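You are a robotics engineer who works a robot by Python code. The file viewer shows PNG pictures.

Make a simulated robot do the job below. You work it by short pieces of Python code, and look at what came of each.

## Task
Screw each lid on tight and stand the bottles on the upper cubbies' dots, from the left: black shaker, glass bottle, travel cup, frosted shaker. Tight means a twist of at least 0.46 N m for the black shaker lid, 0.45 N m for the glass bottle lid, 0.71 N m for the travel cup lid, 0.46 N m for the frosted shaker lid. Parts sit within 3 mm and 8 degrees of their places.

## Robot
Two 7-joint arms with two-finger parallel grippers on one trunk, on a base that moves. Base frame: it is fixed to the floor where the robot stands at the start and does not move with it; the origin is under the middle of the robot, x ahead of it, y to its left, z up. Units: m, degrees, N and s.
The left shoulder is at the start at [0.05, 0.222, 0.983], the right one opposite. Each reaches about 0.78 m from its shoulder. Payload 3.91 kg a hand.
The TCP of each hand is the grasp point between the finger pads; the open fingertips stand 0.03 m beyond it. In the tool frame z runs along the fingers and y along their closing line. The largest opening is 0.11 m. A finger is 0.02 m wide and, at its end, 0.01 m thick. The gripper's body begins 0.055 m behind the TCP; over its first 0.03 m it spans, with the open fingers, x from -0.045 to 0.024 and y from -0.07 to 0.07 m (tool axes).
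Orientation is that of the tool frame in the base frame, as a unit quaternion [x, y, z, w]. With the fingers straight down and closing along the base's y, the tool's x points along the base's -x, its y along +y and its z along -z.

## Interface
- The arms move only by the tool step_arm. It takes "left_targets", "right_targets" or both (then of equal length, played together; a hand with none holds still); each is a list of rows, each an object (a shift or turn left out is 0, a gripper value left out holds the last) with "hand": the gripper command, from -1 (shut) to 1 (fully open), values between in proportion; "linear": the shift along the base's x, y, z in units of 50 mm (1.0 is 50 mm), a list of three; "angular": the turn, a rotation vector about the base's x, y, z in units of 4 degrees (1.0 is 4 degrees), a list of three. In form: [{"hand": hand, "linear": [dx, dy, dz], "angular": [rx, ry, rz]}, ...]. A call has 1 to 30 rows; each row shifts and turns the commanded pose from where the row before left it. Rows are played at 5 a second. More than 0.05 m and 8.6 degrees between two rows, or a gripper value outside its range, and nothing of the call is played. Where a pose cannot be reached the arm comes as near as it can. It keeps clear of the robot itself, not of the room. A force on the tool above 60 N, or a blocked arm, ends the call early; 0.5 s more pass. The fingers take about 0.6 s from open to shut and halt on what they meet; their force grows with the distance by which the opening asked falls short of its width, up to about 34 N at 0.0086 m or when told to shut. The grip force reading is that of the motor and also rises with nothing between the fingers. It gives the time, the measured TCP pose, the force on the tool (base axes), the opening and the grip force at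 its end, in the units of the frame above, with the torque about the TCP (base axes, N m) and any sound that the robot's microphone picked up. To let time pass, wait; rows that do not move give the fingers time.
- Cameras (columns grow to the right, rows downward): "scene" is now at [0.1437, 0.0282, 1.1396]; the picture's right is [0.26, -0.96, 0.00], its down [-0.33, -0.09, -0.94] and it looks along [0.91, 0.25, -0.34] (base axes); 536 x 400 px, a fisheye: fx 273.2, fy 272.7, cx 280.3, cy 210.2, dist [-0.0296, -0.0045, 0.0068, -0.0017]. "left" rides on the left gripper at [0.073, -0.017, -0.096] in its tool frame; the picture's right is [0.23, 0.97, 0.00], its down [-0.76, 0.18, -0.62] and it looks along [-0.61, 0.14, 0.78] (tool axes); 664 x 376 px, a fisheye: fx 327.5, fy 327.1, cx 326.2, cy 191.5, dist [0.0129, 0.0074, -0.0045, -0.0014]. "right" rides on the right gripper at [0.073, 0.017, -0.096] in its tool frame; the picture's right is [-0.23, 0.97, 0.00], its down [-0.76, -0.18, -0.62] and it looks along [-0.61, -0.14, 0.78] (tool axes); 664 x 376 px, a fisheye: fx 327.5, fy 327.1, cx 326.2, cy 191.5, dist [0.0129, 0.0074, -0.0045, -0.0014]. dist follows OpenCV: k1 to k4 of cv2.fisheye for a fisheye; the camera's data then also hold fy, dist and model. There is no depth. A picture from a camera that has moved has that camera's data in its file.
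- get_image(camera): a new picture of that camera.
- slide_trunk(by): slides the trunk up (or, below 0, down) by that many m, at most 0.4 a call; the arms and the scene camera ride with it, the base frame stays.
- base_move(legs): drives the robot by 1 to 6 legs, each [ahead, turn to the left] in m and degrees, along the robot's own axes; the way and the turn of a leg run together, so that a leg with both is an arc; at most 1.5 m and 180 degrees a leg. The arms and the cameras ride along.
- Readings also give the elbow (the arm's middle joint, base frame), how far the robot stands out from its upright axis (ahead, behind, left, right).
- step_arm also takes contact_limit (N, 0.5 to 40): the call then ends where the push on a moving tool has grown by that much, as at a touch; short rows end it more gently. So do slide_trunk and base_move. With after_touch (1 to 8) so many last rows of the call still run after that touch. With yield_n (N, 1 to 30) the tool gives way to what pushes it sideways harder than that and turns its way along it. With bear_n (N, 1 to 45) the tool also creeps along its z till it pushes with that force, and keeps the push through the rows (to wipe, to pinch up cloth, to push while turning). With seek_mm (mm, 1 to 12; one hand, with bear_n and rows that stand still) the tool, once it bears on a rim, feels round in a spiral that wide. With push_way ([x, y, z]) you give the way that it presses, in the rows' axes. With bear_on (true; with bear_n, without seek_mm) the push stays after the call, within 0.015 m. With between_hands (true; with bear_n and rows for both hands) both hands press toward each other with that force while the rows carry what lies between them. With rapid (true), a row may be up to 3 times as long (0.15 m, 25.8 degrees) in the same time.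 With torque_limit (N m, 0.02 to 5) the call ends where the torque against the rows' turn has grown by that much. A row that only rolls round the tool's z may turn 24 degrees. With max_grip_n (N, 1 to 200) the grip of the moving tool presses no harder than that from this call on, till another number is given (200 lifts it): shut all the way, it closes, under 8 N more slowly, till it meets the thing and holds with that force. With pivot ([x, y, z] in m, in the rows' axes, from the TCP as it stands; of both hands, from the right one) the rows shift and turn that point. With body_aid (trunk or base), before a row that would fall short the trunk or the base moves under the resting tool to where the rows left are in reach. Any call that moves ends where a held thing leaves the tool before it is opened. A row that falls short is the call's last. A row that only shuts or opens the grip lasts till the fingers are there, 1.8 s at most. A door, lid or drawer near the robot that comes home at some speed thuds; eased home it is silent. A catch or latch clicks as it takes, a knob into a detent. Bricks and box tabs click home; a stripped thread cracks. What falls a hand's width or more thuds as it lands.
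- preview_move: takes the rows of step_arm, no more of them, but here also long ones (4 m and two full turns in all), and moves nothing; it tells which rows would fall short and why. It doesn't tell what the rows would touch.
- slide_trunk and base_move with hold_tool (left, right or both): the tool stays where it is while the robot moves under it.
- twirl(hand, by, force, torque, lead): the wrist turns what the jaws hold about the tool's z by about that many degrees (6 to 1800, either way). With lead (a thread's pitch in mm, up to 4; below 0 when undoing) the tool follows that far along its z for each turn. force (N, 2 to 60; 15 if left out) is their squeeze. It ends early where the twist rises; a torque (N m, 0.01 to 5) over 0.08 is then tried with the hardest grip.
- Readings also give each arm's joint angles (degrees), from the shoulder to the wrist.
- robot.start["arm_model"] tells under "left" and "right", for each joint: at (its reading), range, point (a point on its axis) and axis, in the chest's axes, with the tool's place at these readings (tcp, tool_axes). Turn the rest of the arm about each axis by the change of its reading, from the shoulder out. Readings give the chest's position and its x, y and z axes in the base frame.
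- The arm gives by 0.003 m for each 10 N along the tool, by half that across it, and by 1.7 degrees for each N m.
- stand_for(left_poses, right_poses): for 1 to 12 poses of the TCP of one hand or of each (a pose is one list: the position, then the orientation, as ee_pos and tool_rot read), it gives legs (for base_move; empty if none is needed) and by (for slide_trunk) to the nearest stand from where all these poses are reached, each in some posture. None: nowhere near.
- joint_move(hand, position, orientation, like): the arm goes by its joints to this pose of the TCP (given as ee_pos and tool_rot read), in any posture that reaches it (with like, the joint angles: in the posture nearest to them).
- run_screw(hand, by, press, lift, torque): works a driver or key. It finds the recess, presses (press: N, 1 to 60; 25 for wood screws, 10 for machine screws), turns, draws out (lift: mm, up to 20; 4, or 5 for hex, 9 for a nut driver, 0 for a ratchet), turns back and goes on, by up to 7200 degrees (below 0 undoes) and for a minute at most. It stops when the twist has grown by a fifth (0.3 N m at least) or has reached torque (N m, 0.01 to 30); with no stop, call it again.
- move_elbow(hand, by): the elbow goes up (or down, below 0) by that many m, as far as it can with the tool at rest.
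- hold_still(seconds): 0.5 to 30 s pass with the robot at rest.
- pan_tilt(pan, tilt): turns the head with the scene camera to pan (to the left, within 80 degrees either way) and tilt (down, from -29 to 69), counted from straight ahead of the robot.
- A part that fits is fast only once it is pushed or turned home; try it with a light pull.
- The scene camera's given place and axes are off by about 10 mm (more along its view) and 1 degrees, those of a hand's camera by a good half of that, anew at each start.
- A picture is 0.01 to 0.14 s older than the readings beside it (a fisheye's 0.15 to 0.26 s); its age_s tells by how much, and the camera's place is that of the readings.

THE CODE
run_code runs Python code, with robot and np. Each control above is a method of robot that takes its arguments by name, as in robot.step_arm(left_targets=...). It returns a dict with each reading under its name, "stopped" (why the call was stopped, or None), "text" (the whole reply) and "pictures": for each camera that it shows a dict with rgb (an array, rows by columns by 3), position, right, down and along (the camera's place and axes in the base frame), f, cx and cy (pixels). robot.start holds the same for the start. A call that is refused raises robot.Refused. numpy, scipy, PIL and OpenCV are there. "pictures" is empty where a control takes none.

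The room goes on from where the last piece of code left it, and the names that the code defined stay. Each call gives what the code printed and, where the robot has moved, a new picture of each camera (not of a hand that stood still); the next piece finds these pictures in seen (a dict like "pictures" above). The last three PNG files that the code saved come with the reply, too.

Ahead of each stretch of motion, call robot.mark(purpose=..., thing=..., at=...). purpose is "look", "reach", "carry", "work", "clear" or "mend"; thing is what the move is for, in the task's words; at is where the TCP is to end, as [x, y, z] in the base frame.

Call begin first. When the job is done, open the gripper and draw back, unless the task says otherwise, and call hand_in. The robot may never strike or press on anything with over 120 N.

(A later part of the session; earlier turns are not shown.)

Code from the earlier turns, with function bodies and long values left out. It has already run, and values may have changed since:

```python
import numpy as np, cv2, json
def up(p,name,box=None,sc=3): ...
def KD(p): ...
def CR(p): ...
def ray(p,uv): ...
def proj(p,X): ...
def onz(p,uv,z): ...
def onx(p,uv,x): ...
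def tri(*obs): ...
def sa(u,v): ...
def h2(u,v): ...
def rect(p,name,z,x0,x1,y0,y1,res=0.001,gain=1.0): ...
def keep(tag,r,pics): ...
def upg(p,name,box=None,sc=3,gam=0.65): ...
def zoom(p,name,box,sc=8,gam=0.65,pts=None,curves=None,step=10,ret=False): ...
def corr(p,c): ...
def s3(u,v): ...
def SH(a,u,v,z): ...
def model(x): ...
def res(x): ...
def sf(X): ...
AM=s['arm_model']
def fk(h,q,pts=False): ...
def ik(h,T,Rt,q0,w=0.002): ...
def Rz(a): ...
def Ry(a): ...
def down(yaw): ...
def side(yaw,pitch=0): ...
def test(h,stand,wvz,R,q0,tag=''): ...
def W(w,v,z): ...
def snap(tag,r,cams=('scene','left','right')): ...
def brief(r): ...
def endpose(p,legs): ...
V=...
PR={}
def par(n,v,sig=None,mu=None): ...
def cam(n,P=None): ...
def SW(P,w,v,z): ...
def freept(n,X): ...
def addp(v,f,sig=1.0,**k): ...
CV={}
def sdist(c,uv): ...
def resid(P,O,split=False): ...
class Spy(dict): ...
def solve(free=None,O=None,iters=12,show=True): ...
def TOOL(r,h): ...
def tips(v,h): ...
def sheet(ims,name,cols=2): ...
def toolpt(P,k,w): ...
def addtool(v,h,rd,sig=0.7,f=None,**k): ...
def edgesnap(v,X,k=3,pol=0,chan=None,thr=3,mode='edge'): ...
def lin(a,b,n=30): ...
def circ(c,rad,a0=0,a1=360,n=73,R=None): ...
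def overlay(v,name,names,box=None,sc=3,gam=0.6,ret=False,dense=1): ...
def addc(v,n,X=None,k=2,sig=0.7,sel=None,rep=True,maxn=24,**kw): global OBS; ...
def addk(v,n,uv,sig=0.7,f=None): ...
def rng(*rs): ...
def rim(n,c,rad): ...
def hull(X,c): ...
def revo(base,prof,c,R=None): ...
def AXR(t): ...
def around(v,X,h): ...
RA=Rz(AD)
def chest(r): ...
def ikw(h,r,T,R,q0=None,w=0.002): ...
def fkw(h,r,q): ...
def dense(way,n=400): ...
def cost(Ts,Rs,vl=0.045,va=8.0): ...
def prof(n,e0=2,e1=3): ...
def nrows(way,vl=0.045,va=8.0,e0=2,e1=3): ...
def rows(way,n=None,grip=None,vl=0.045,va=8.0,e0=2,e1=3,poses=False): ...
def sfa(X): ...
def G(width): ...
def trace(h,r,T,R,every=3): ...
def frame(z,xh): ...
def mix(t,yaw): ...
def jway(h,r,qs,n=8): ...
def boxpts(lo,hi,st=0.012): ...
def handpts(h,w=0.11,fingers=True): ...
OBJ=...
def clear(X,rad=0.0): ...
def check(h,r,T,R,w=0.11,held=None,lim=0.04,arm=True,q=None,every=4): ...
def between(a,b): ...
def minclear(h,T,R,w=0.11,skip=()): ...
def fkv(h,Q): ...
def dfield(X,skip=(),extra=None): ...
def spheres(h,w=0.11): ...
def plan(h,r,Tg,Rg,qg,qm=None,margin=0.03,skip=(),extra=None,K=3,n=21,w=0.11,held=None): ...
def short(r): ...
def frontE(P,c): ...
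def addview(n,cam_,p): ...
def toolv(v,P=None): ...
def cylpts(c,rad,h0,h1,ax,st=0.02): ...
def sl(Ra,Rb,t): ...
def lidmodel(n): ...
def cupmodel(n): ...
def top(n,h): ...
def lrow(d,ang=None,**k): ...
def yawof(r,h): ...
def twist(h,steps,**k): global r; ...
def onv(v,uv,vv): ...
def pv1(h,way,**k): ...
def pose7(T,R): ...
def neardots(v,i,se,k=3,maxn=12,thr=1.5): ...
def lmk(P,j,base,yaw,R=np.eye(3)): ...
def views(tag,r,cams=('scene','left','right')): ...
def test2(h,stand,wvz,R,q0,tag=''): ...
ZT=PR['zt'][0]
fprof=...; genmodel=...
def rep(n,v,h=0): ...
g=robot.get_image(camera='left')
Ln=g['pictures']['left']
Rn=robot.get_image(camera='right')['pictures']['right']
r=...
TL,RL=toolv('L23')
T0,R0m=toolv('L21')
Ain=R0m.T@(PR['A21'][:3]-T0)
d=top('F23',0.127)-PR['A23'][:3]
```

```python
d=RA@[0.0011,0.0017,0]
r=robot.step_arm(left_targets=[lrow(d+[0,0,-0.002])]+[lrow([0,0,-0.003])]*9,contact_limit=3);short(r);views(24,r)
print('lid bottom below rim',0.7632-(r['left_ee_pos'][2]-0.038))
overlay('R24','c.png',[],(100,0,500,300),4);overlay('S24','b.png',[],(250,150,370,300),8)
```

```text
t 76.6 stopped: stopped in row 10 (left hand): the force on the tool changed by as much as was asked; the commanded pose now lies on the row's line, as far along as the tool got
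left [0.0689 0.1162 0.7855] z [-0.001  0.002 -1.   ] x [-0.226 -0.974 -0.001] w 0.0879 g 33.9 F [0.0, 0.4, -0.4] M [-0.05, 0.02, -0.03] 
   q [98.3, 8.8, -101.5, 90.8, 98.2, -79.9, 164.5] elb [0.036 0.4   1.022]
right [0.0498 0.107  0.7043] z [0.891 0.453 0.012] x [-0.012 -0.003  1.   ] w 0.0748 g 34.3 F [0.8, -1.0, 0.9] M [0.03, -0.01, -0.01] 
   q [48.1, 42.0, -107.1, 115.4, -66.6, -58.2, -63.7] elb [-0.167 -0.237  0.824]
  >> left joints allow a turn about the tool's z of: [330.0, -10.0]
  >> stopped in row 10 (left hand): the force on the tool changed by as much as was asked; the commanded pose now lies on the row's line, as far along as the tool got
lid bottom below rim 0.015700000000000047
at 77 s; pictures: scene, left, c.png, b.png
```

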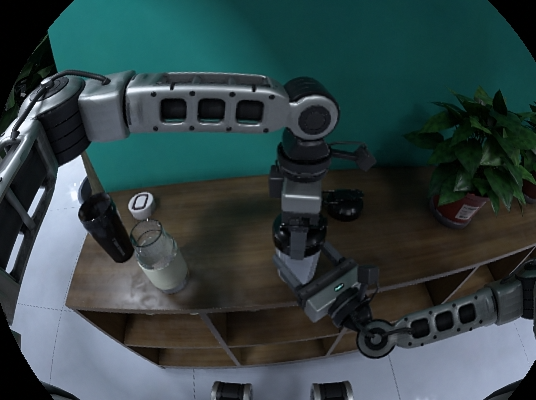

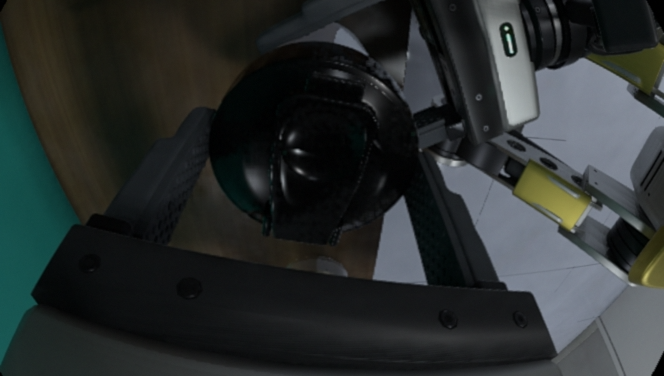

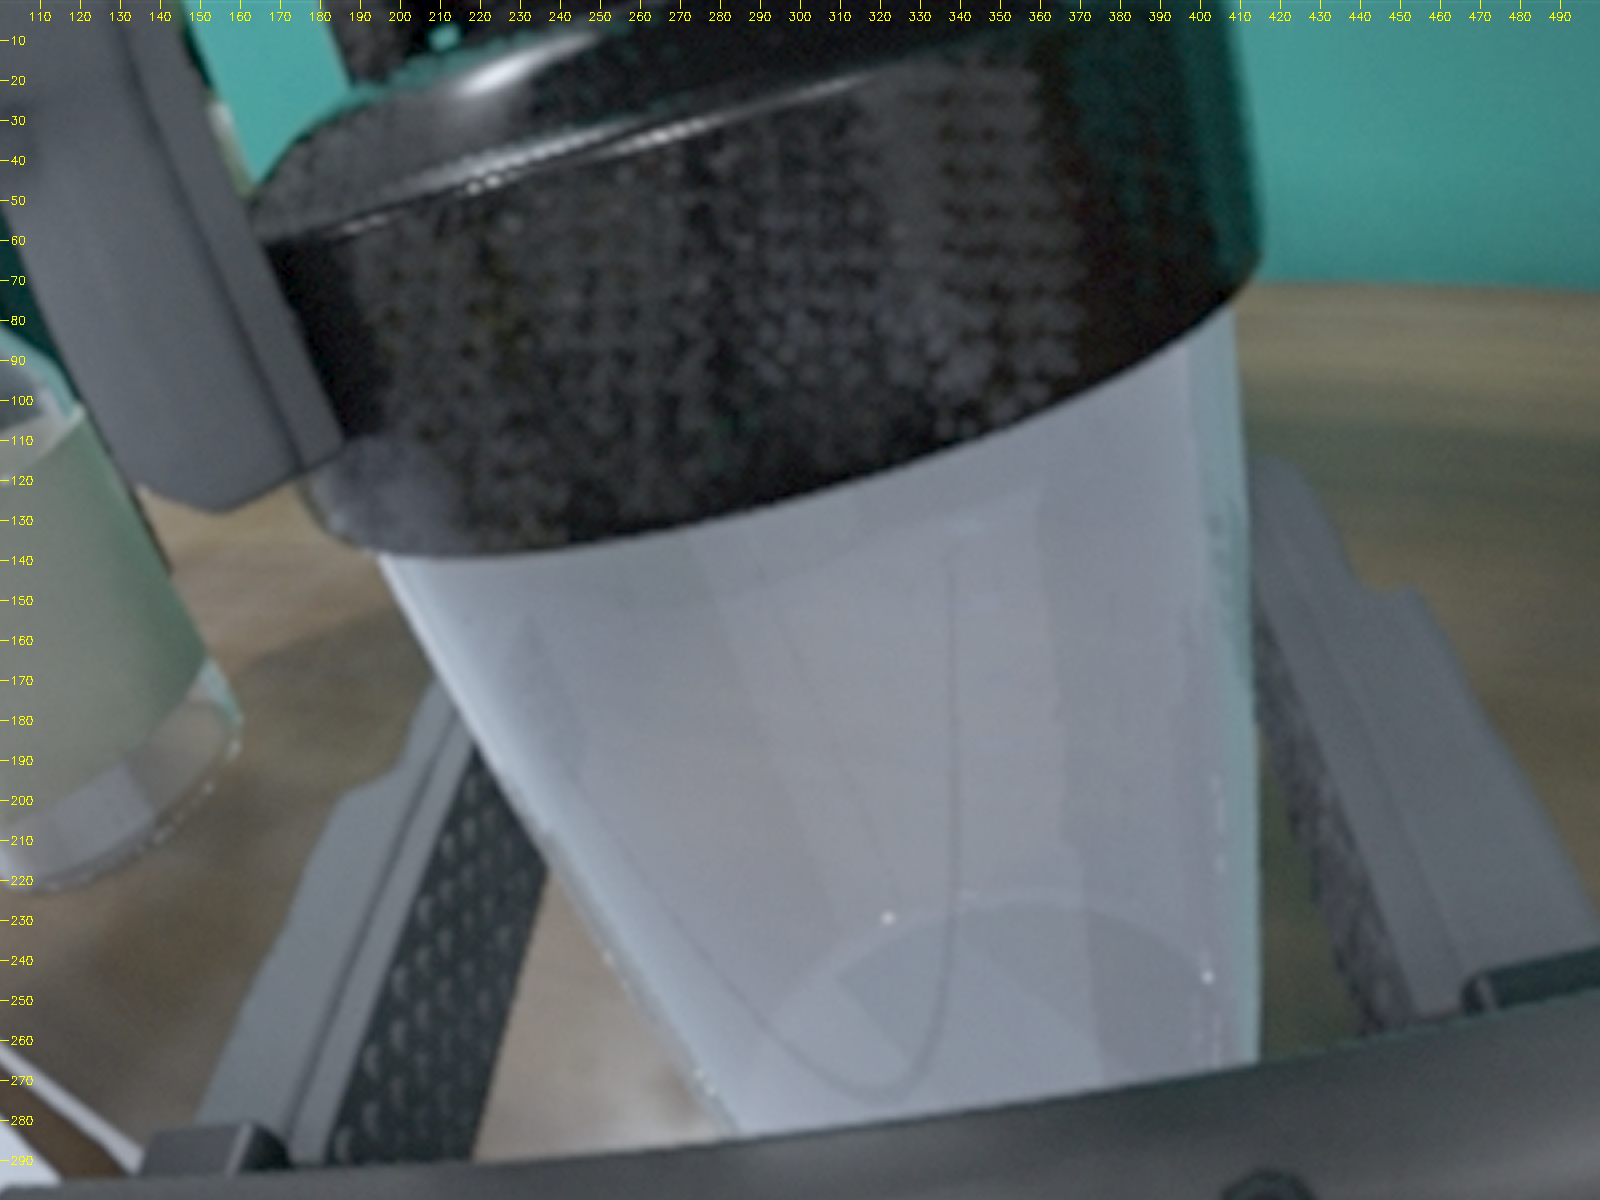

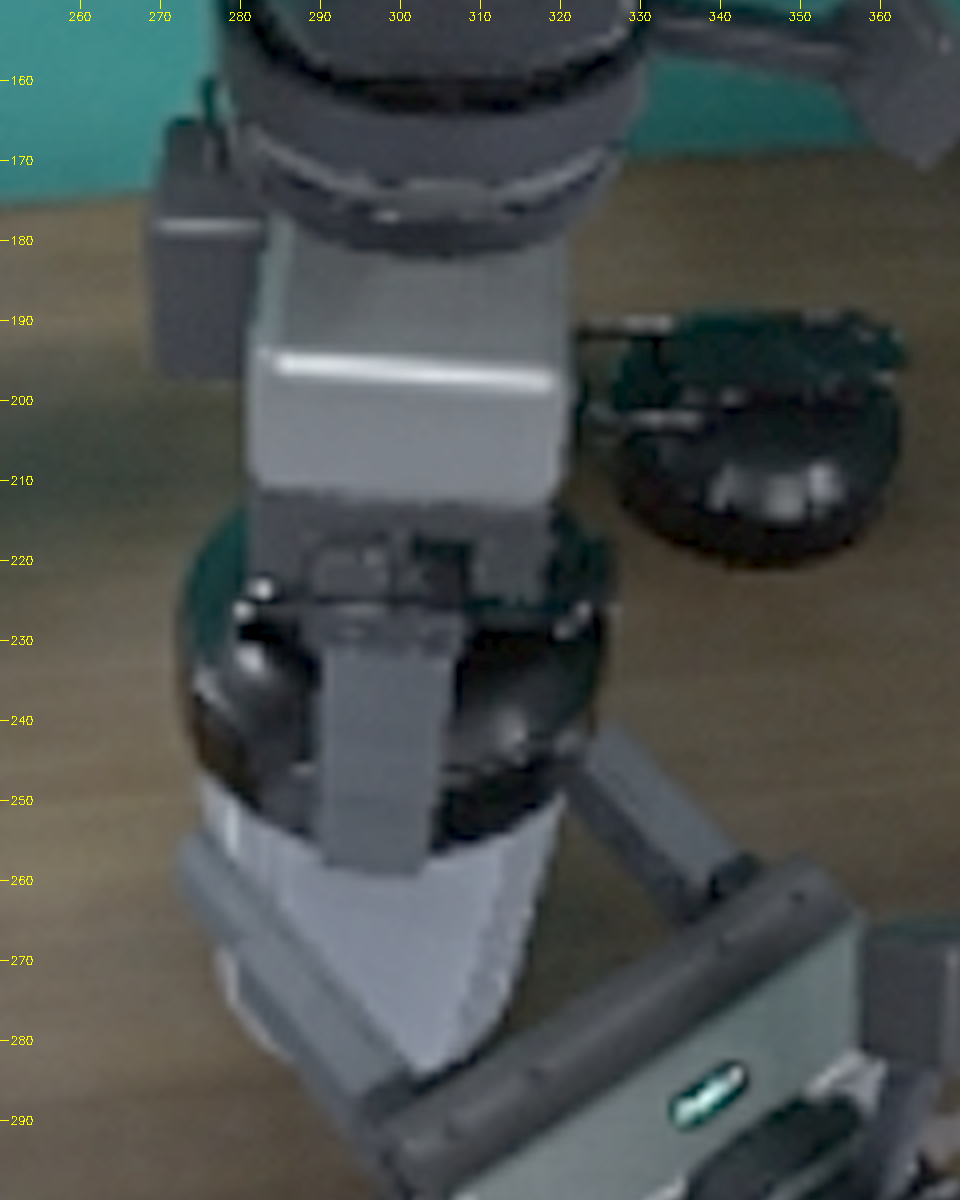

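```python
robot.mark(purpose='work',thing='frosted shaker lid',at=list(r['left_ee_pos']))
pvt=[float(a) for a in TOOL(r,'left')[1]@[0.0011,-0.0003,0]]
steps=[5,10]+[15]*12+[11,8]+[6]*14
try: twist('left',steps,bear_n=4,torque_limit=0.3,pivot=pvt)
except robot.Refused as e:
    print('refused',e);twist('left',steps,bear_n=4,torque_limit=0.3)
views(25,r);overlay('R25','c.png',[],(100,0,500,300),3)
```

```text
t 83.0 stopped: None
left [0.0663 0.1156 0.7811] z [-0.002  0.001 -1.   ] x [ 0.752 -0.659 -0.002] w 0.0879 g 33.3 F [-0.4, 1.4, 4.9] M [0.04, 0.06, 0.08] 
   q [88.4, 9.7, -90.5, 90.9, 88.5, -89.2, -133.0] elb [0.039 0.404 0.977]
right [0.0499 0.1069 0.7042] z [0.893 0.45  0.012] x [-0.012 -0.003  1.   ] w 0.0748 g 34.1 F [-0.5, 0.2, -0.7] M [-0.01, -0.01, -0.11] 
   q [48.0, 42.0, -107.1, 115.3, -66.6, -58.3, -63.8] elb [-0.167 -0.237  0.824]
  >> left joints allow a turn about the tool's z of: [30.0, -300.0]
turned 298.2021601353427 dz -0.0043999999999999595
at 83 s; pictures: scene, left, c.png
```

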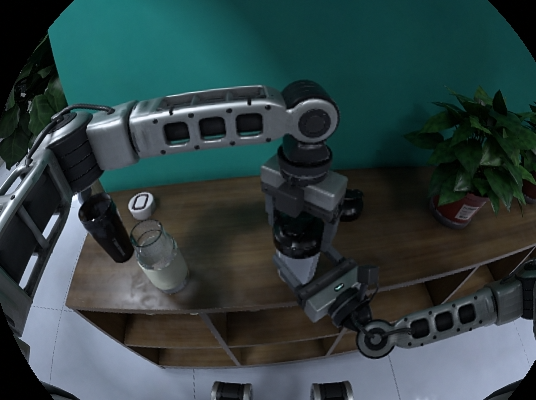

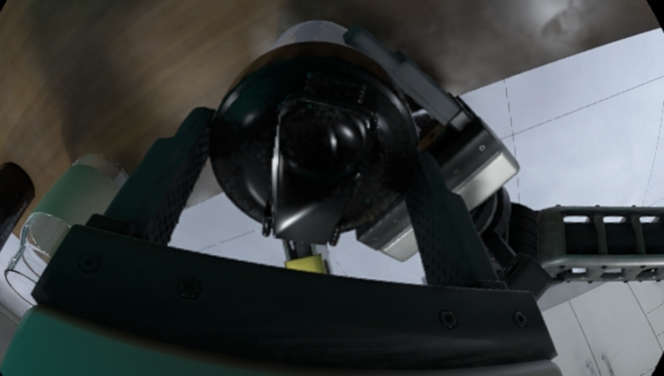

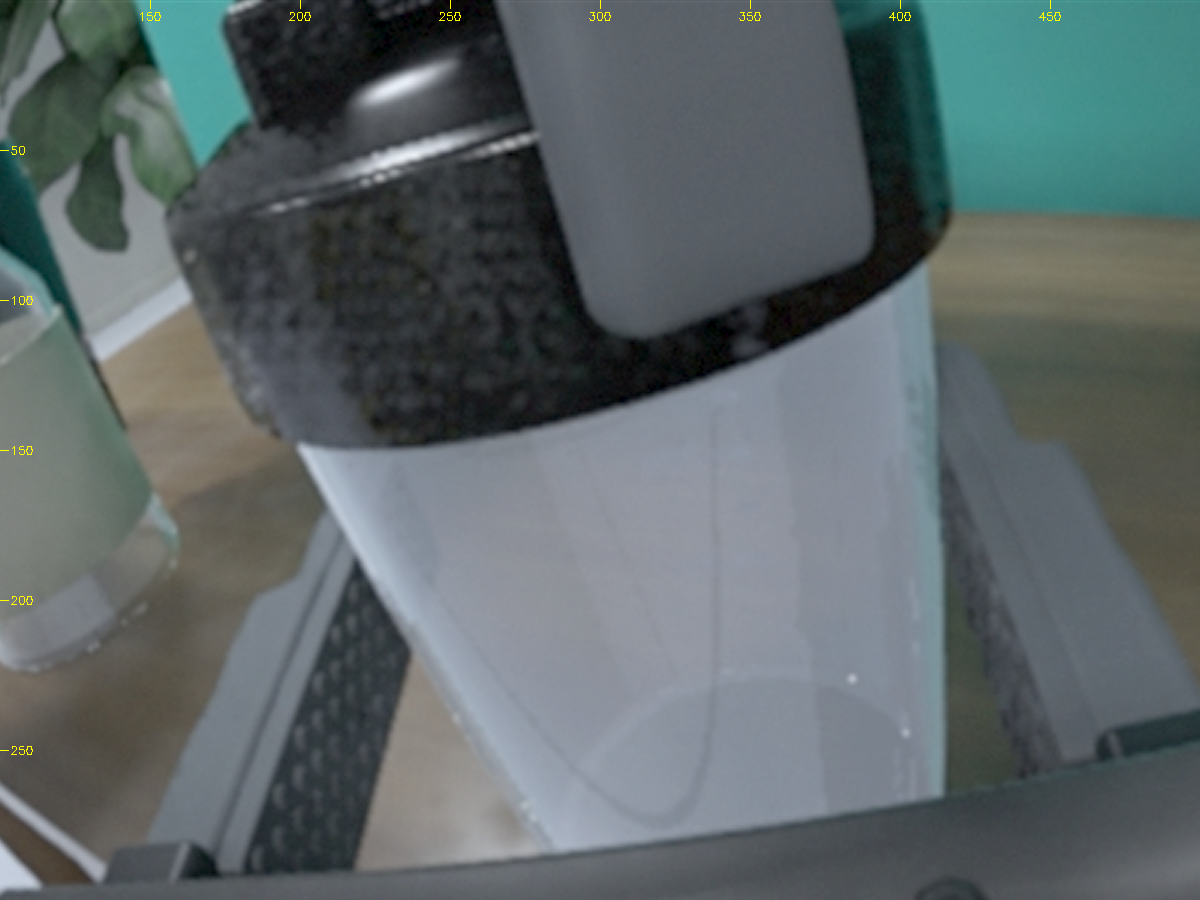

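```python
pvt=[float(a) for a in TOOL(r,'left')[1]@[0.0011,-0.0003,0]]
twist('left',[3,4,4,4,4,4,4,3,3,2],bear_n=4,torque_limit=0.4,pivot=pvt)
```

```text
t 85.4 stopped: None
left [0.0667 0.1159 0.7807] z [ 0.  0. -1.] x [ 0.241 -0.97   0.   ] w 0.0879 g 33.8 F [-0.2, -0.2, 5.4] M [0.05, 0.03, 0.12] 
   q [87.9, 9.8, -90.1, 90.9, 88.0, -89.6, -167.8] elb [0.037 0.403 0.975]
right [0.0499 0.1069 0.7042] z [0.892 0.453 0.011] x [-0.011 -0.003  1.   ] w 0.0748 g 34.2 F [-0.3, 0.3, -1.2] M [-0.02, -0.02, -0.09] 
   q [48.0, 42.0, -107.1, 115.4, -66.6, -58.4, -63.8] elb [-0.167 -0.237  0.824]
  >> left joints allow a turn about the tool's z of: [0.0, -340.0]
turned 34.79635596249144 dz -0.00040000000000006697
at 85 s; pictures: scene, left
```

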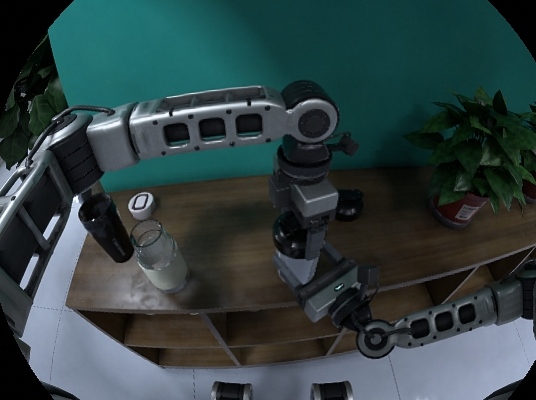

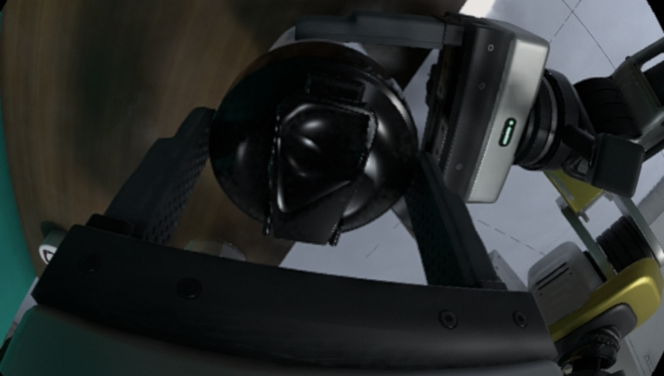

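```python
def rewind(h,deg,wopen,shift):
    global r
    z=TOOL(r,h)[1][:,2];n=int(np.ceil(deg/23.5))
    rw=[{'hand':G(wopen)},lrow(shift,-z*6)]+[{'angular':[float(a) for a in -z*(deg-6)/n/4]}]*n+[{'hand':-1}]
    r=robot.step_arm(**{h+'_targets':rw});short(r)
rewind('left',180,0.104,TOOL(r,'left')[1]@[0.0011,-0.0003,0.002])
if r['stopped'] is None and abs(r['left_gripper_width']-0.0879)<0.002:
    twist('left',[3,5]+[6]*28,bear_n=4,torque_limit=0.3)
views(26,r);overlay('R26','c.png',[],(100,0,500,300),3)
```

```text
t 89.4 stopped: None
left [0.0679 0.1166 0.777 ] z [ 0.    -0.003 -1.   ] x [-0.241  0.97  -0.003] w 0.0879 g 33.8 F [0.0, -0.4, 0.4] M [0.0, -0.02, -0.03] 
   q [84.1, 9.6, -87.3, 90.6, 84.3, -91.7, 11.8] elb [0.038 0.401 0.958]
right [0.0499 0.1069 0.7042] z [0.891 0.454 0.013] x [-0.012 -0.004  1.   ] w 0.0748 g 33.4 F [0.0, -0.7, 0.6] M [0.03, -0.03, -0.03] 
   q [47.7, 41.7, -107.3, 114.4, -67.5, -58.3, -62.9] elb [-0.17  -0.234  0.824]
  >> left joints allow a turn about the tool's z of: [180.0, -160.0]
t 90.6 stopped: stopped in row 3 (left hand): the torque grew by the amount asked; the commanded pose is now the measured one
left [0.0676 0.1167 0.7769] z [ 0.  0. -1.] x [-0.107  0.994  0.   ] w 0.0879 g 34.0 F [-0.9, 1.3, -0.4] M [0.01, 0.04, -0.27] 
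   q [84.1, 9.6, -87.2, 90.7, 84.3, -91.8, 4.0] elb [0.038 0.401 0.958]
right [0.0497 0.1069 0.7042] z [0.892 0.451 0.014] x [-0.014 -0.004  1.   ] w 0.0748 g 33.8 F [1.3, -1.2, 0.5] M [-0.01, 0.0, 0.23] 
   q [47.7, 41.7, -107.3, 114.4, -67.5, -58.3, -62.9] elb [-0.17  -0.234  0.824]
  >> left joints allow a turn about the tool's z of: [170.0, -170.0]
  >> stopped in row 3 (left hand): the torque grew by the amount asked; the commanded pose is now the measured one
turned 7.788355947910006 dz -9.999999999998899e-05
at 91 s; pictures: scene, right, left, c.png
```

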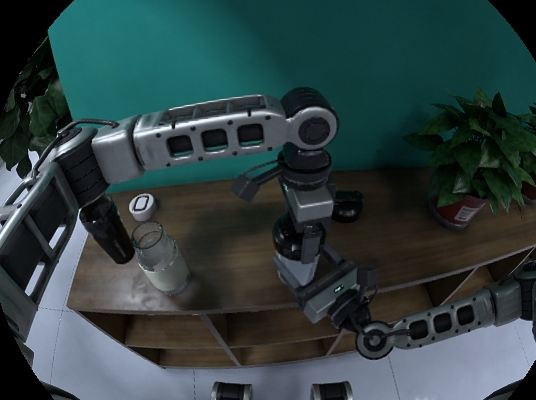

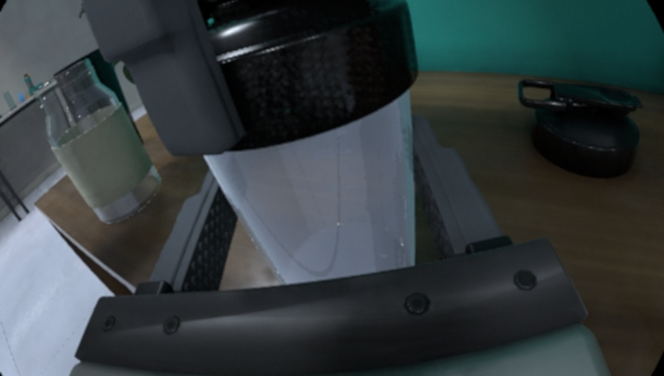

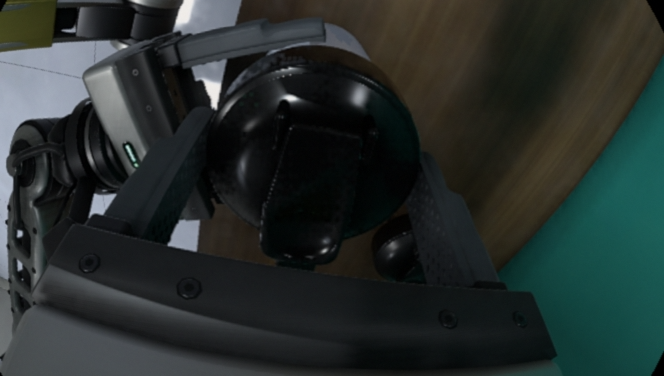

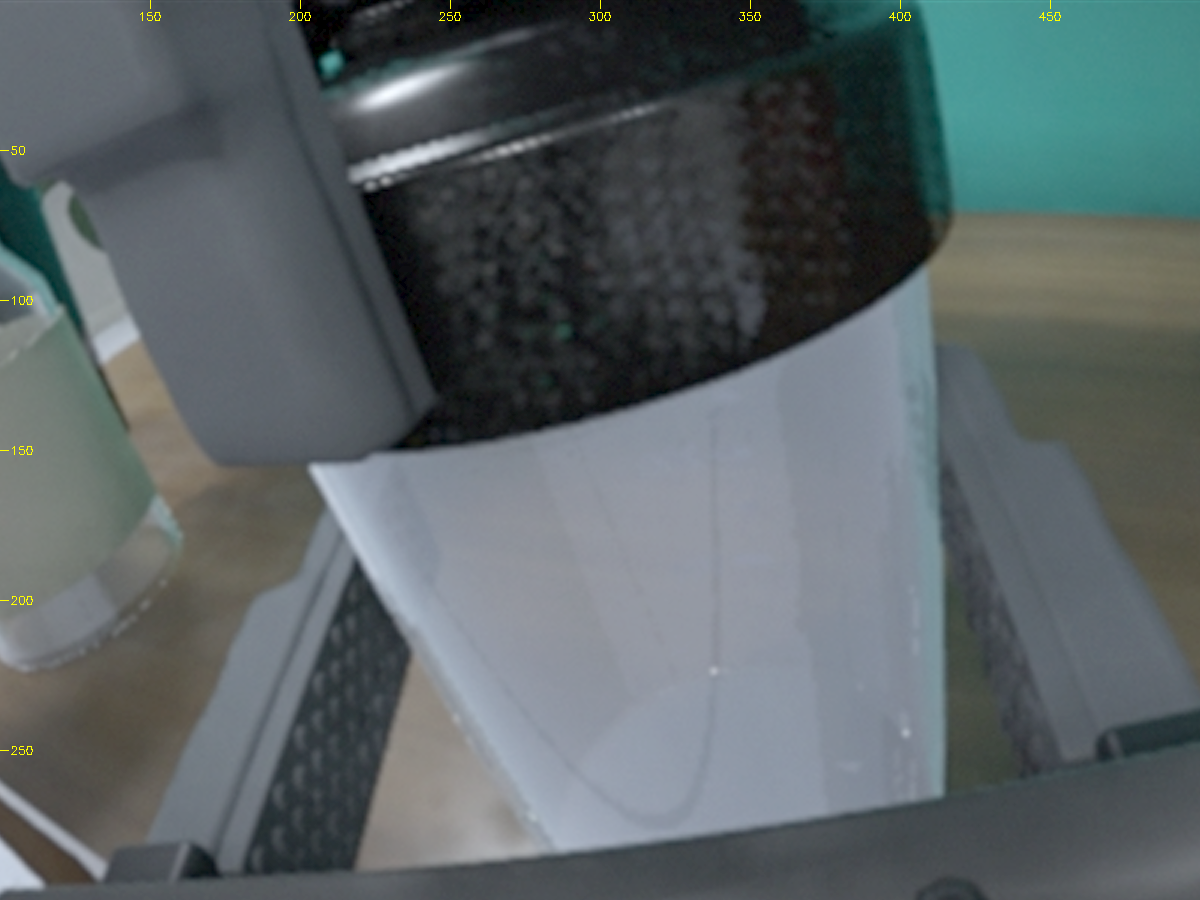

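```python
twist('left',[2,2,2,2,1,0])
```

```text
t 91.8 stopped: None
left [0.0672 0.1145 0.7768] z [-0.003  0.    -1.   ] x [0.015 1.    0.   ] w 0.0879 g 34.1 F [-1.1, 0.2, 0.2] M [-0.03, 0.02, 0.57] 
   q [84.1, 9.5, -87.2, 90.4, 84.3, -91.7, -3.3] elb [0.036 0.404 0.959]
right [0.0503 0.1068 0.7043] z [0.903 0.429 0.011] x [-0.011 -0.003  1.   ] w 0.0748 g 34.1 F [0.8, 1.4, 0.4] M [-0.02, -0.01, -0.54] 
   q [47.1, 41.1, -106.9, 114.5, -66.5, -59.7, -64.2] elb [-0.168 -0.232  0.825]
  >> left joints allow a turn about the tool's z of: [160.0, -180.0]
turned 7.035863857710652 dz -9.999999999998899e-05
at 92 s; pictures: scene, right, left
```

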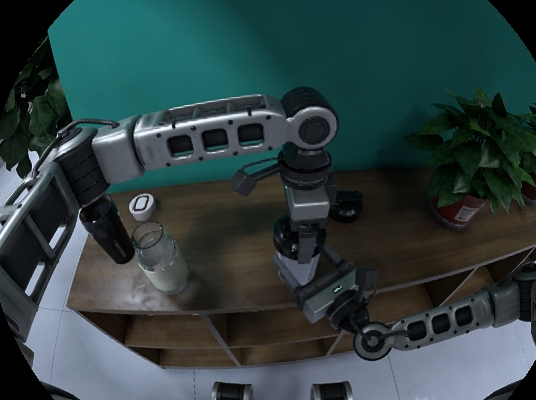

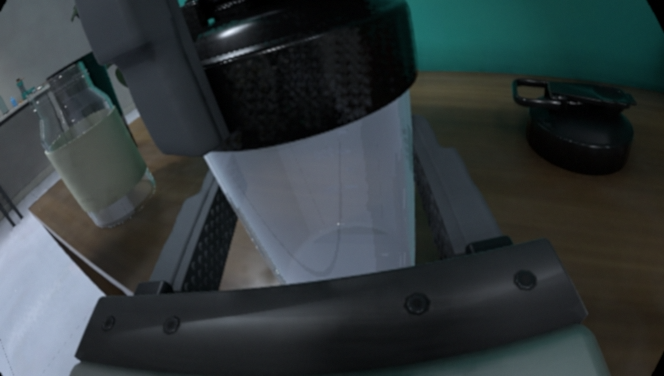

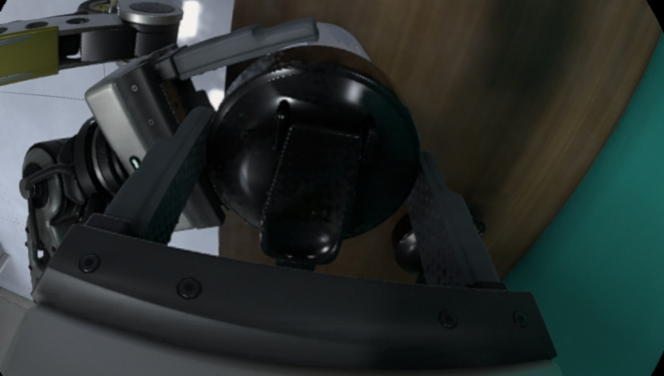

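```python
twist('left',[1.5,0])
TL,RL=TOOL(r,'left')
robot.mark(purpose='clear',thing='frosted shaker lid',at=list(W(0.05,0.33,0.93)))
r=robot.step_arm(left_targets=[{'hand':1}])
Rp=RA@down(30);Tp=W(0.05,0.32,0.93)
way=[(TL,RL),(TL+[0,0,.065],RL),(W(.06,.18,.895),Rz(40)@RL),(W(.055,.27,.925),Rz(90)@RL),(Tp,Rp)]
rl,T1,R1=rows(way,poses=True,va=8.4);n=len(rl);print(n)
TR,RR=TOOL(r,'right');Ri=RA@side(10)
rr0,T2,R2=rows([(TR,RR),(TR+[0,0,.018],RR),(W(0.045,0.03,0.73),Ri)],9,poses=True)
rr=[{}]*(n-9)+rr0
check('left',r,T1,R1,every=8)
pv=robot.preview_move(left_targets=rl,right_targets=rr)['text'];print(pv)
if 'every row' in pv and n<=30:
    r=robot.step_arm(left_targets=rl,right_targets=[dict(q,hand=-1) for q in rr]);short(r);views(27,r)
    overlay('R27','a.png',[],sc=2.4);overlay('S27','b.png',[],(220,130,450,330),5)
```

```text
t 92.3 stopped: None
left [0.0664 0.1135 0.7767] z [ 0.  0. -1.] x [0.044 0.999 0.   ] w 0.0879 g 33.9 F [0.8, -1.7, -0.5] M [0.04, 0.0, 0.63] 
   q [84.1, 9.5, -87.3, 90.6, 84.2, -91.7, -4.6] elb [0.039 0.4   0.96 ]
right [0.0499 0.1068 0.7042] z [0.904 0.428 0.015] x [-0.015 -0.003  1.   ] w 0.0748 g 33.5 F [-0.8, 1.1, 0.4] M [-0.01, -0.06, -0.63] 
   q [47.0, 41.1, -106.9, 114.5, -66.6, -59.9, -64.3] elb [-0.169 -0.234  0.825]
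  >> left joints allow a turn about the tool's z of: [160.0, -180.0]
turned 1.628438731175308 dz -0.00010000000000010001
19
0 [0.066 0.113 0.777] [ 84.   9. -87.  90.  84. -92.  -5.] e0 elb [0.04 0.4  0.96]
8 [0.059 0.189 0.899] [  98.   23.  -80.  102.  100. -101.   40.] e0 elb [0.03 0.47 1.03]
16 [0.052 0.302 0.929] [ 101.   44.  -77.  113.  106. -105.   98.] e0 elb [-0.02  0.57  1.04]
19 [0.05 0.32 0.93] [ 102.   47.  -77.  115.  107. -106.  108.] e0 elb [-0.03  0.59  1.04]
left {}
every row is in reach
t 97.2 stopped: None
left [0.0508 0.3213 0.9299] z [ 0.005 -0.003 -1.   ] x [-0.874 -0.486 -0.002] w 0.1103 g 0.0 F [0.0, -0.5, -0.2] M [0.0, 0.02, -0.02] 
   q [105.9, 47.9, -82.7, 115.2, 108.1, -102.4, 106.1] elb [-0.031  0.59   1.053]
right [0.0452 0.0293 0.7302] z [0.985 0.173 0.001] x [-0.001  0.003  1.   ] w 0.0748 g 34.1 F [0.2, -0.2, -1.3] M [0.0, 0.04, -0.01] 
   q [44.8, 50.0, -103.7, 123.2, -60.8, -71.1, -69.6] elb [-0.199 -0.266  0.843]
  >> left joints allow a turn about the tool's z of: [280.0, -70.0]
  >> right joints allow a turn about the tool's z of: [360.0, -120.0]
at 97 s; pictures: scene, right, left, a.png, b.png
```

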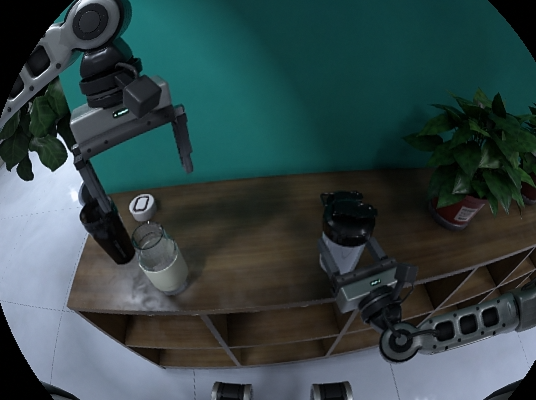

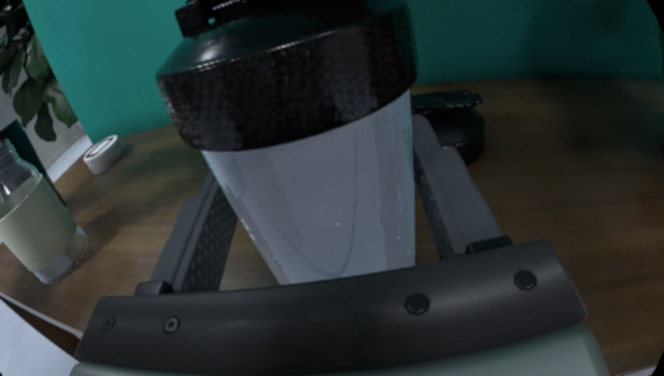

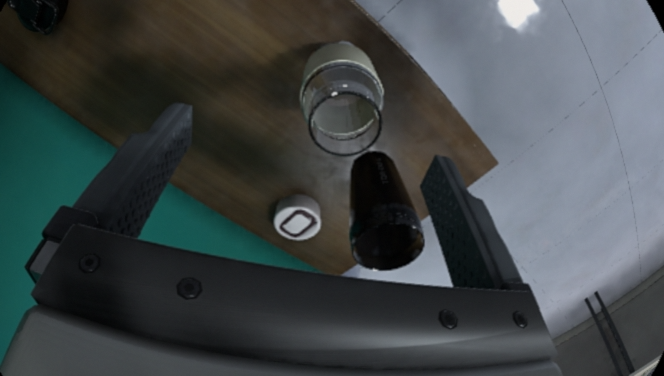

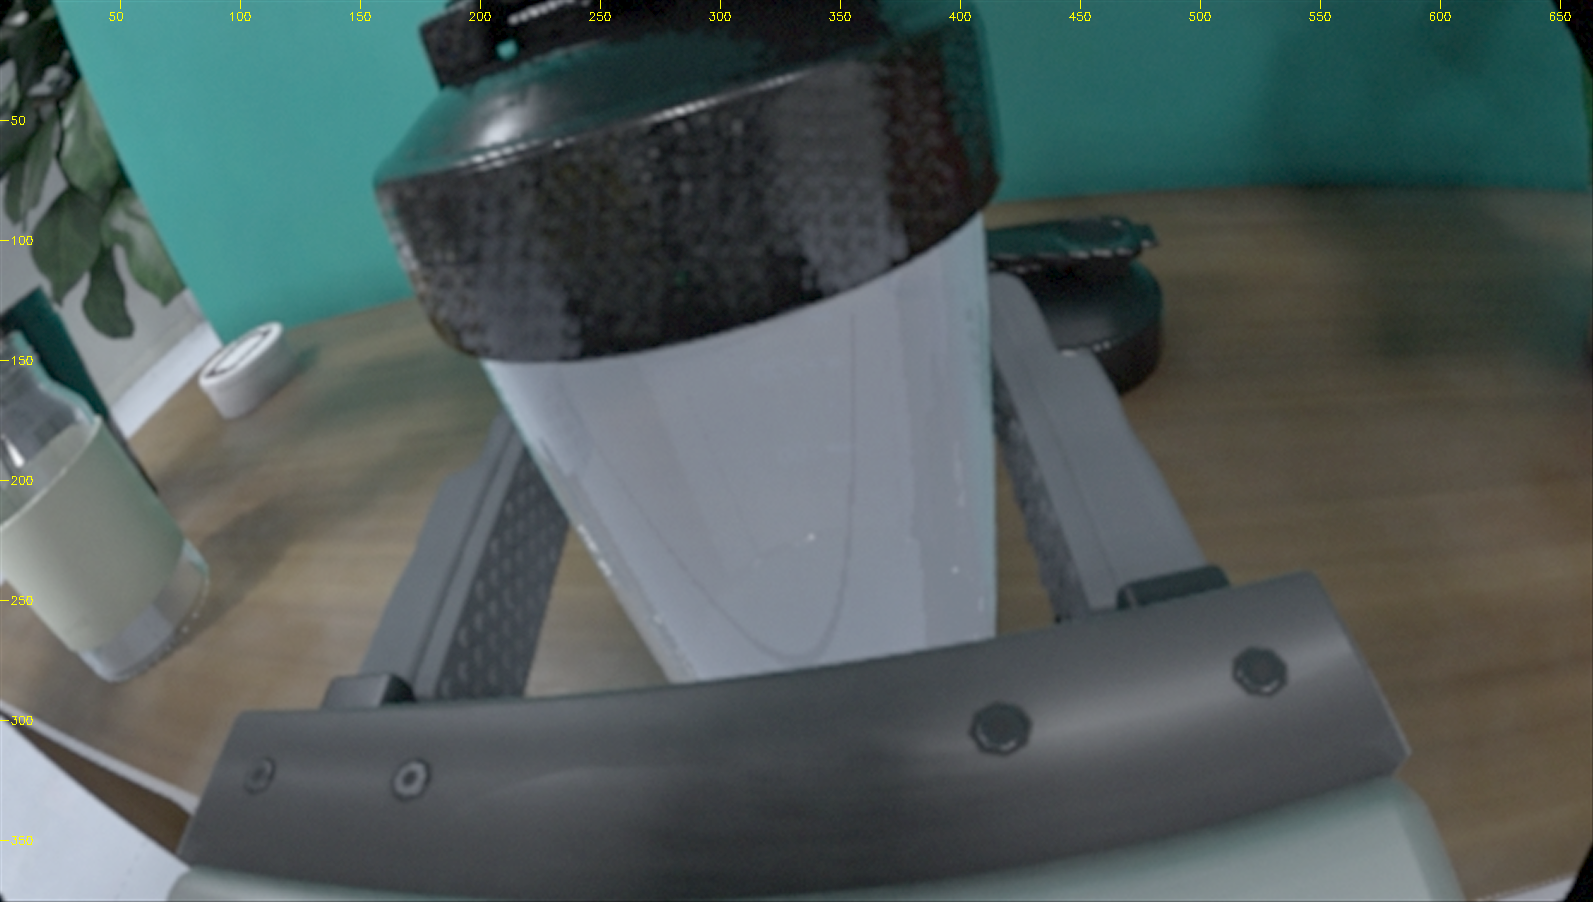

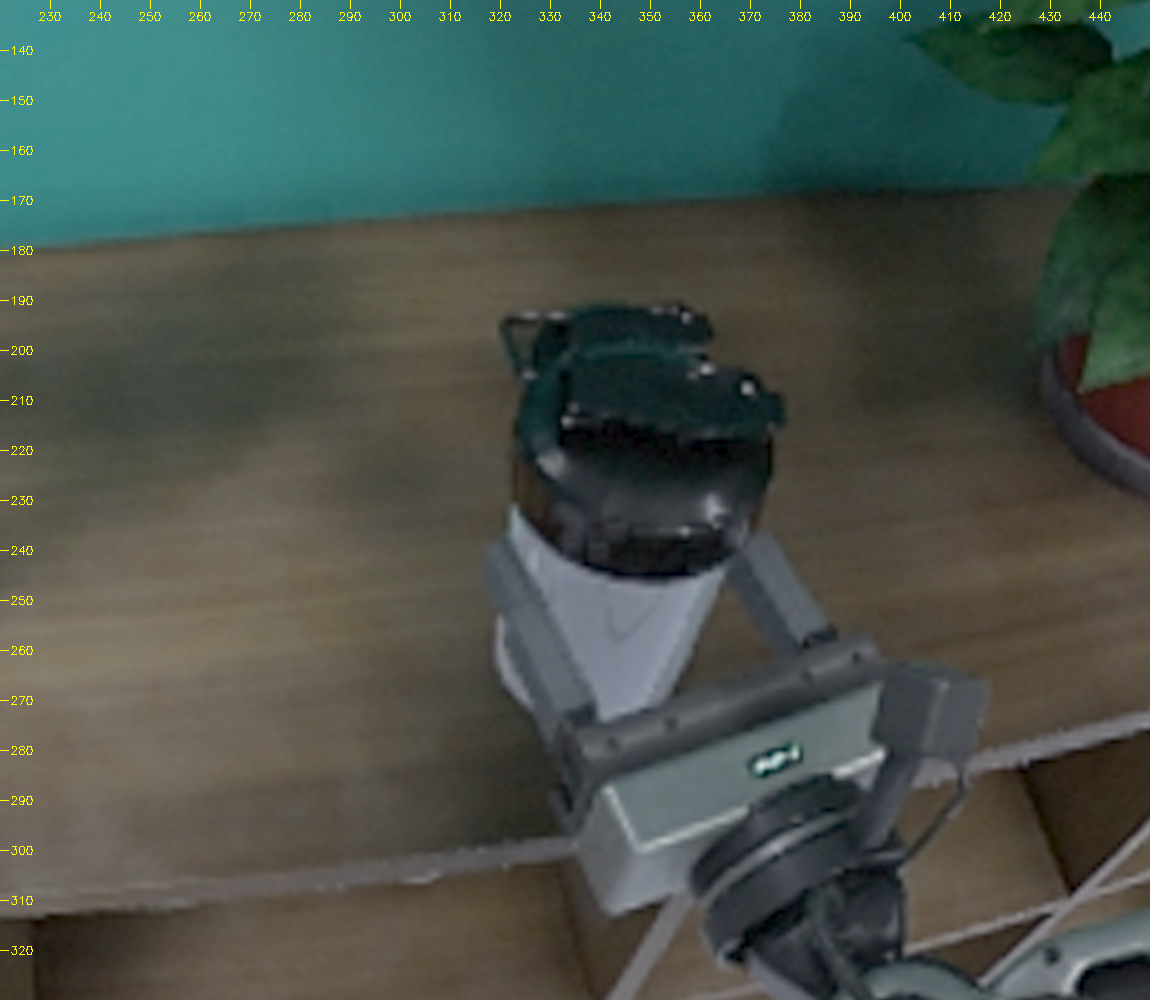

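```python
import inspect
print(OBJ)
print(fprof(PR))
for h in ('left','right'): print(AM[h]['range'])
```

```text
{'black': (array([0.5574, 0.656 ]), 0.042, np.float64(0.6337830801118817), 0.789), 'glass': (array([0.5189, 0.5054]), 0.04, np.float64(0.6337830801118817), 0.782), 'lidB': (array([0.7577, 0.1514]), 0.047, np.float64(0.6361046367437599), np.float64(0.68810463674376)), 'lidS': (array([0.6983, 0.6622]), 0.036, np.float64(0.6337830801118817), np.float64(0.6687830801118817)), 'plant': (array([ 0.7681, -0.1669]), 0.075, np.float64(0.6361046367437599), 0.9), 'cupD': (array([0.6335, 0.3763]), 0.047, np.float64(0.36017978131333983), np.float64(0.5551797813133399)), 'loop': (array([0.7486, 0.2005]), 0.022, np.float64(0.67110463674376), np.float64(0.68410463674376)), 'leaf1': (array([ 0.6832, -0.0689]), 0.047, 0.757, 0.82), 'leaf2': (array([ 0.7232, -0.0645]), 0.045, 0.733, 0.82), 'leaf3': (array([ 0.7862, -0.0701]), 0.055, 0.783, 0.9)}
[(0.003, np.float64(0.03647999108237784)), (0.105, np.float64(0.040596448830956165)), (np.float64(0.12676889917276615), np.float64(0.03932853155308249))]
[[-66.0, 170.0], [-23.0, 147.0], [-147.0, 147.0], [2.0, 144.0], [-164.0, 164.0], [-115.0, 115.0], [-172.0, 172.0]]
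[[-66.0, 170.0], [-23.0, 147.0], [-147.0, 147.0], [2.0, 144.0], [-164.0, 164.0], [-115.0, 115.0], [-172.0, 172.0]]
at 97 s; pictures: none, as the robot has not moved
```

```python
print(sfa(np.r_[PR['dot4'],0.357]))
q0=np.array(r['right_joint angles'])
for st in [(0.577,0.177,0.76,15),(0.571,0.223,0.76,15),(0.56,0.20,0.76,8),(0.56,0.222,0.76,-7),(0.57,0.17,0.76,20)]:
    q=test2('right',st,(-0.085,0.06,0.48),side(4),q0,'pre')
    q=test2('right',st,(0.05,0.07,0.44),side(0),q,'mid')
    q=test2('right',st,(0.137,0.07,0.427),side(0),q,'in ')
    print()
print(sfa(r['chest position']))
```

```text
[0.155  0.0698 0.357 ]
pre (0.577, 0.177, 0.76, 15) [ 44.  53. -98. 115. -50. -87. -65.] err 0.0 elbow [-0.28 -0.21  0.62] wrist rob [ 0.26 -0.2  -0.28]
mid (0.577, 0.177, 0.76, 15) [ 52.  39. -97.  81. -41. -72. -55.] err 0.0 elbow [-0.24 -0.14  0.61] wrist rob [ 0.39 -0.22 -0.32]
in  (0.577, 0.177, 0.76, 15) [ 56.  27. -98.  53. -42. -57. -44.] err 0.0 elbow [-0.22 -0.08  0.6 ] wrist rob [ 0.48 -0.24 -0.33]

pre (0.571, 0.223, 0.76, 15) [ 40.  61. -97. 117. -54. -84. -60.] err 0.0 elbow [-0.3  -0.2   0.64] wrist rob [ 0.24 -0.25 -0.28]
mid (0.571, 0.223, 0.76, 15) [ 49.  46. -95.  85. -45. -70. -52.] err 0.0 elbow [-0.25 -0.13  0.61] wrist rob [ 0.38 -0.26 -0.32]
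in  (0.571, 0.223, 0.76, 15) [ 54.  35. -96.  58. -46. -56. -42.] err 0.0 elbow [-0.23 -0.07  0.61] wrist rob [ 0.46 -0.28 -0.33]

pre (0.56, 0.2, 0.76, 8) [ 44.  50. -99. 114. -52. -82. -66.] err 0.0 elbow [-0.31 -0.21  0.61] wrist rob [ 0.26 -0.19 -0.28]
mid (0.56, 0.2, 0.76, 8) [ 52.  35. -98.  80. -44. -68. -55.] err 0.0 elbow [-0.26 -0.14  0.6 ] wrist rob [ 0.4  -0.19 -0.32]
in  (0.56, 0.2, 0.76, 8) [ 56.  22. -99.  50. -45. -54. -43.] err 0.0 elbow [-0.23 -0.07  0.6 ] wrist rob [ 0.48 -0.2  -0.33]

pre (0.56, 0.222, 0.76, -7) [ 50.  39. -99. 105. -51. -69. -66.] err 0.0 elbow [-0.37 -0.2   0.6 ] wrist rob [ 0.3  -0.14 -0.28]
mid (0.56, 0.222, 0.76, -7) [ 55.  18. -99.  65. -48. -56. -53.] err 0.0 elbow [-0.31 -0.1   0.59] wrist rob [ 0.44 -0.1  -0.32]
in  (0.56, 0.222, 0.76, -7) [  56.   -9. -101.    8.  -67.  -36.  -19.] err 5.2 elbow [-0.29  0.03  0.59] wrist rob [ 0.52 -0.09 -0.33]

pre (0.57, 0.17, 0.76, 20) [ 34.  57. -90. 118. -53. -89. -66.] err 0.0 elbow [-0.27 -0.21  0.61] wrist rob [ 0.24 -0.22 -0.28]
mid (0.57, 0.17, 0.76, 20) [ 44.  45. -89.  87. -44. -74. -57.] err 0.0 elbow [-0.23 -0.15  0.6 ] wrist rob [ 0.37 -0.24 -0.32]
in  (0.57, 0.17, 0.76, 20) [ 50.  35. -90.  61. -44. -60. -49.] err 0.0 elbow [-0.21 -0.1   0.6 ] wrist rob [ 0.45 -0.27 -0.33]

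[-0.336   0.1945  0.9897]
at 97 s; pictures: none, as the robot has not moved
```

```python
goal=W(0.137,0.07,0.427)
robot.mark(purpose='carry',thing='frosted shaker',at=[float(a) for a in goal])
r=robot.base_move(legs=[[-0.235,0],[0,22]]);short(r);print(sfa(r['chest position']),r['robot x, y, heading'])
```

```text
t 100.3 stopped: None
left [-0.2589  0.4866  0.9309] z [-0.001  0.002 -1.   ] x [-0.631 -0.776 -0.001] w 0.1103 g 0.0 F [0.4, -0.4, 0.1] M [-0.02, -0.01, 0.01] 
   q [105.9, 47.9, -82.6, 115.2, 108.1, -102.4, 106.1] elb [-0.434  0.703  1.052]
right [-0.1546  0.2141  0.7313] z [0.848 0.529 0.001] x [-0.002  0.001  1.   ] w 0.0748 g 34.2 F [-1.2, 0.0, -0.5] M [0.01, 0.02, -0.02] 
   q [44.7, 50.1, -103.6, 123.1, -60.9, -71.0, -69.5] elb [-0.274 -0.151  0.842]
[-0.571   0.2244  0.9913] [-0.0726, 0.2092, 28.4]
at 100 s; pictures: scene, right, left
```

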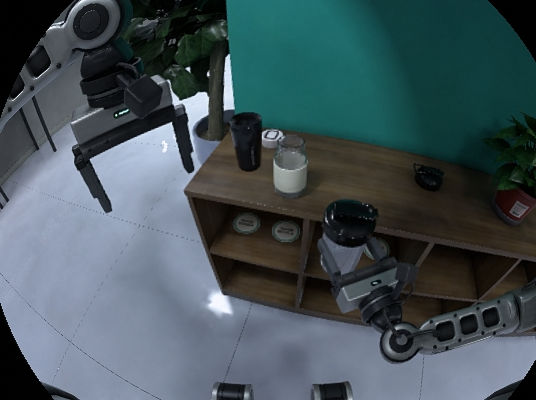

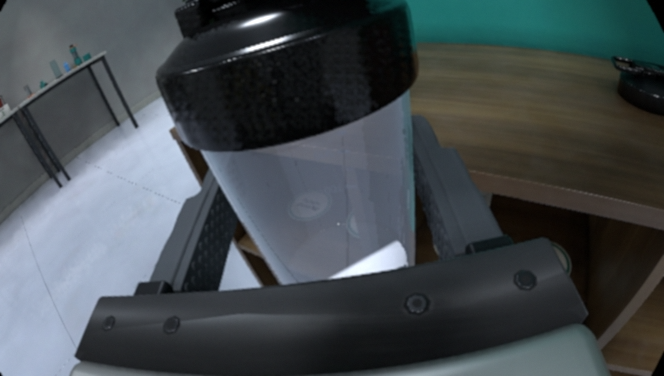

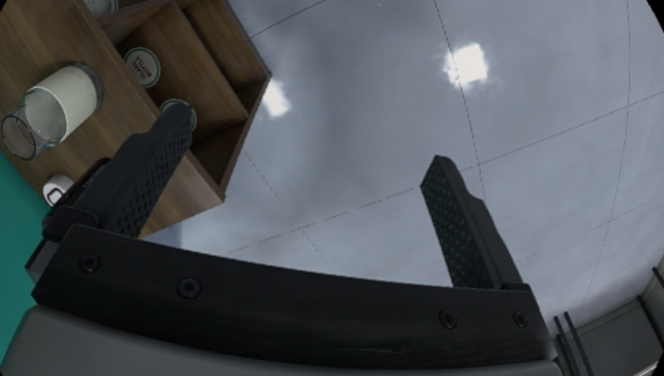

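```python
views(28,r)
overlay('S28','a.png',['back','leftE','under','ring1','ring2','glassr','blackr','lidB','lidS'],box=(170,80,480,300),sc=4)
T0,R0=TOOL(r,'right')
way=[(T0,R0),(W(-0.088,0.06,0.70),RA@side(5))]
rw,T,R=rows(way,poses=True);print(len(rw))
heldF=cylpts([-0.0697,0,0.018],0.044,0,0.165,[1,0,0])
check('right',r,T,R,0.075,heldF)
print(robot.preview_move(right_targets=rw)['text'])
```

```text
7
0 [-0.155  0.214  0.731] [  45.   50. -104.  123.  -61.  -71.  -70.] e0 elb [-0.27 -0.15  0.84]
4 [-0.11   0.111  0.71 ] [  42.   58. -102.  119.  -58.  -80.  -62.] e0 elb [-0.29 -0.18  0.86]
7 [-0.088  0.06   0.7  ] [  42.   60. -101.  115.  -55.  -84.  -57.] e0 elb [-0.3  -0.19  0.87]
right {('held', 'top'): (0.027, 7)}
every row is in reach
at 100 s; pictures: scene, a.png
```

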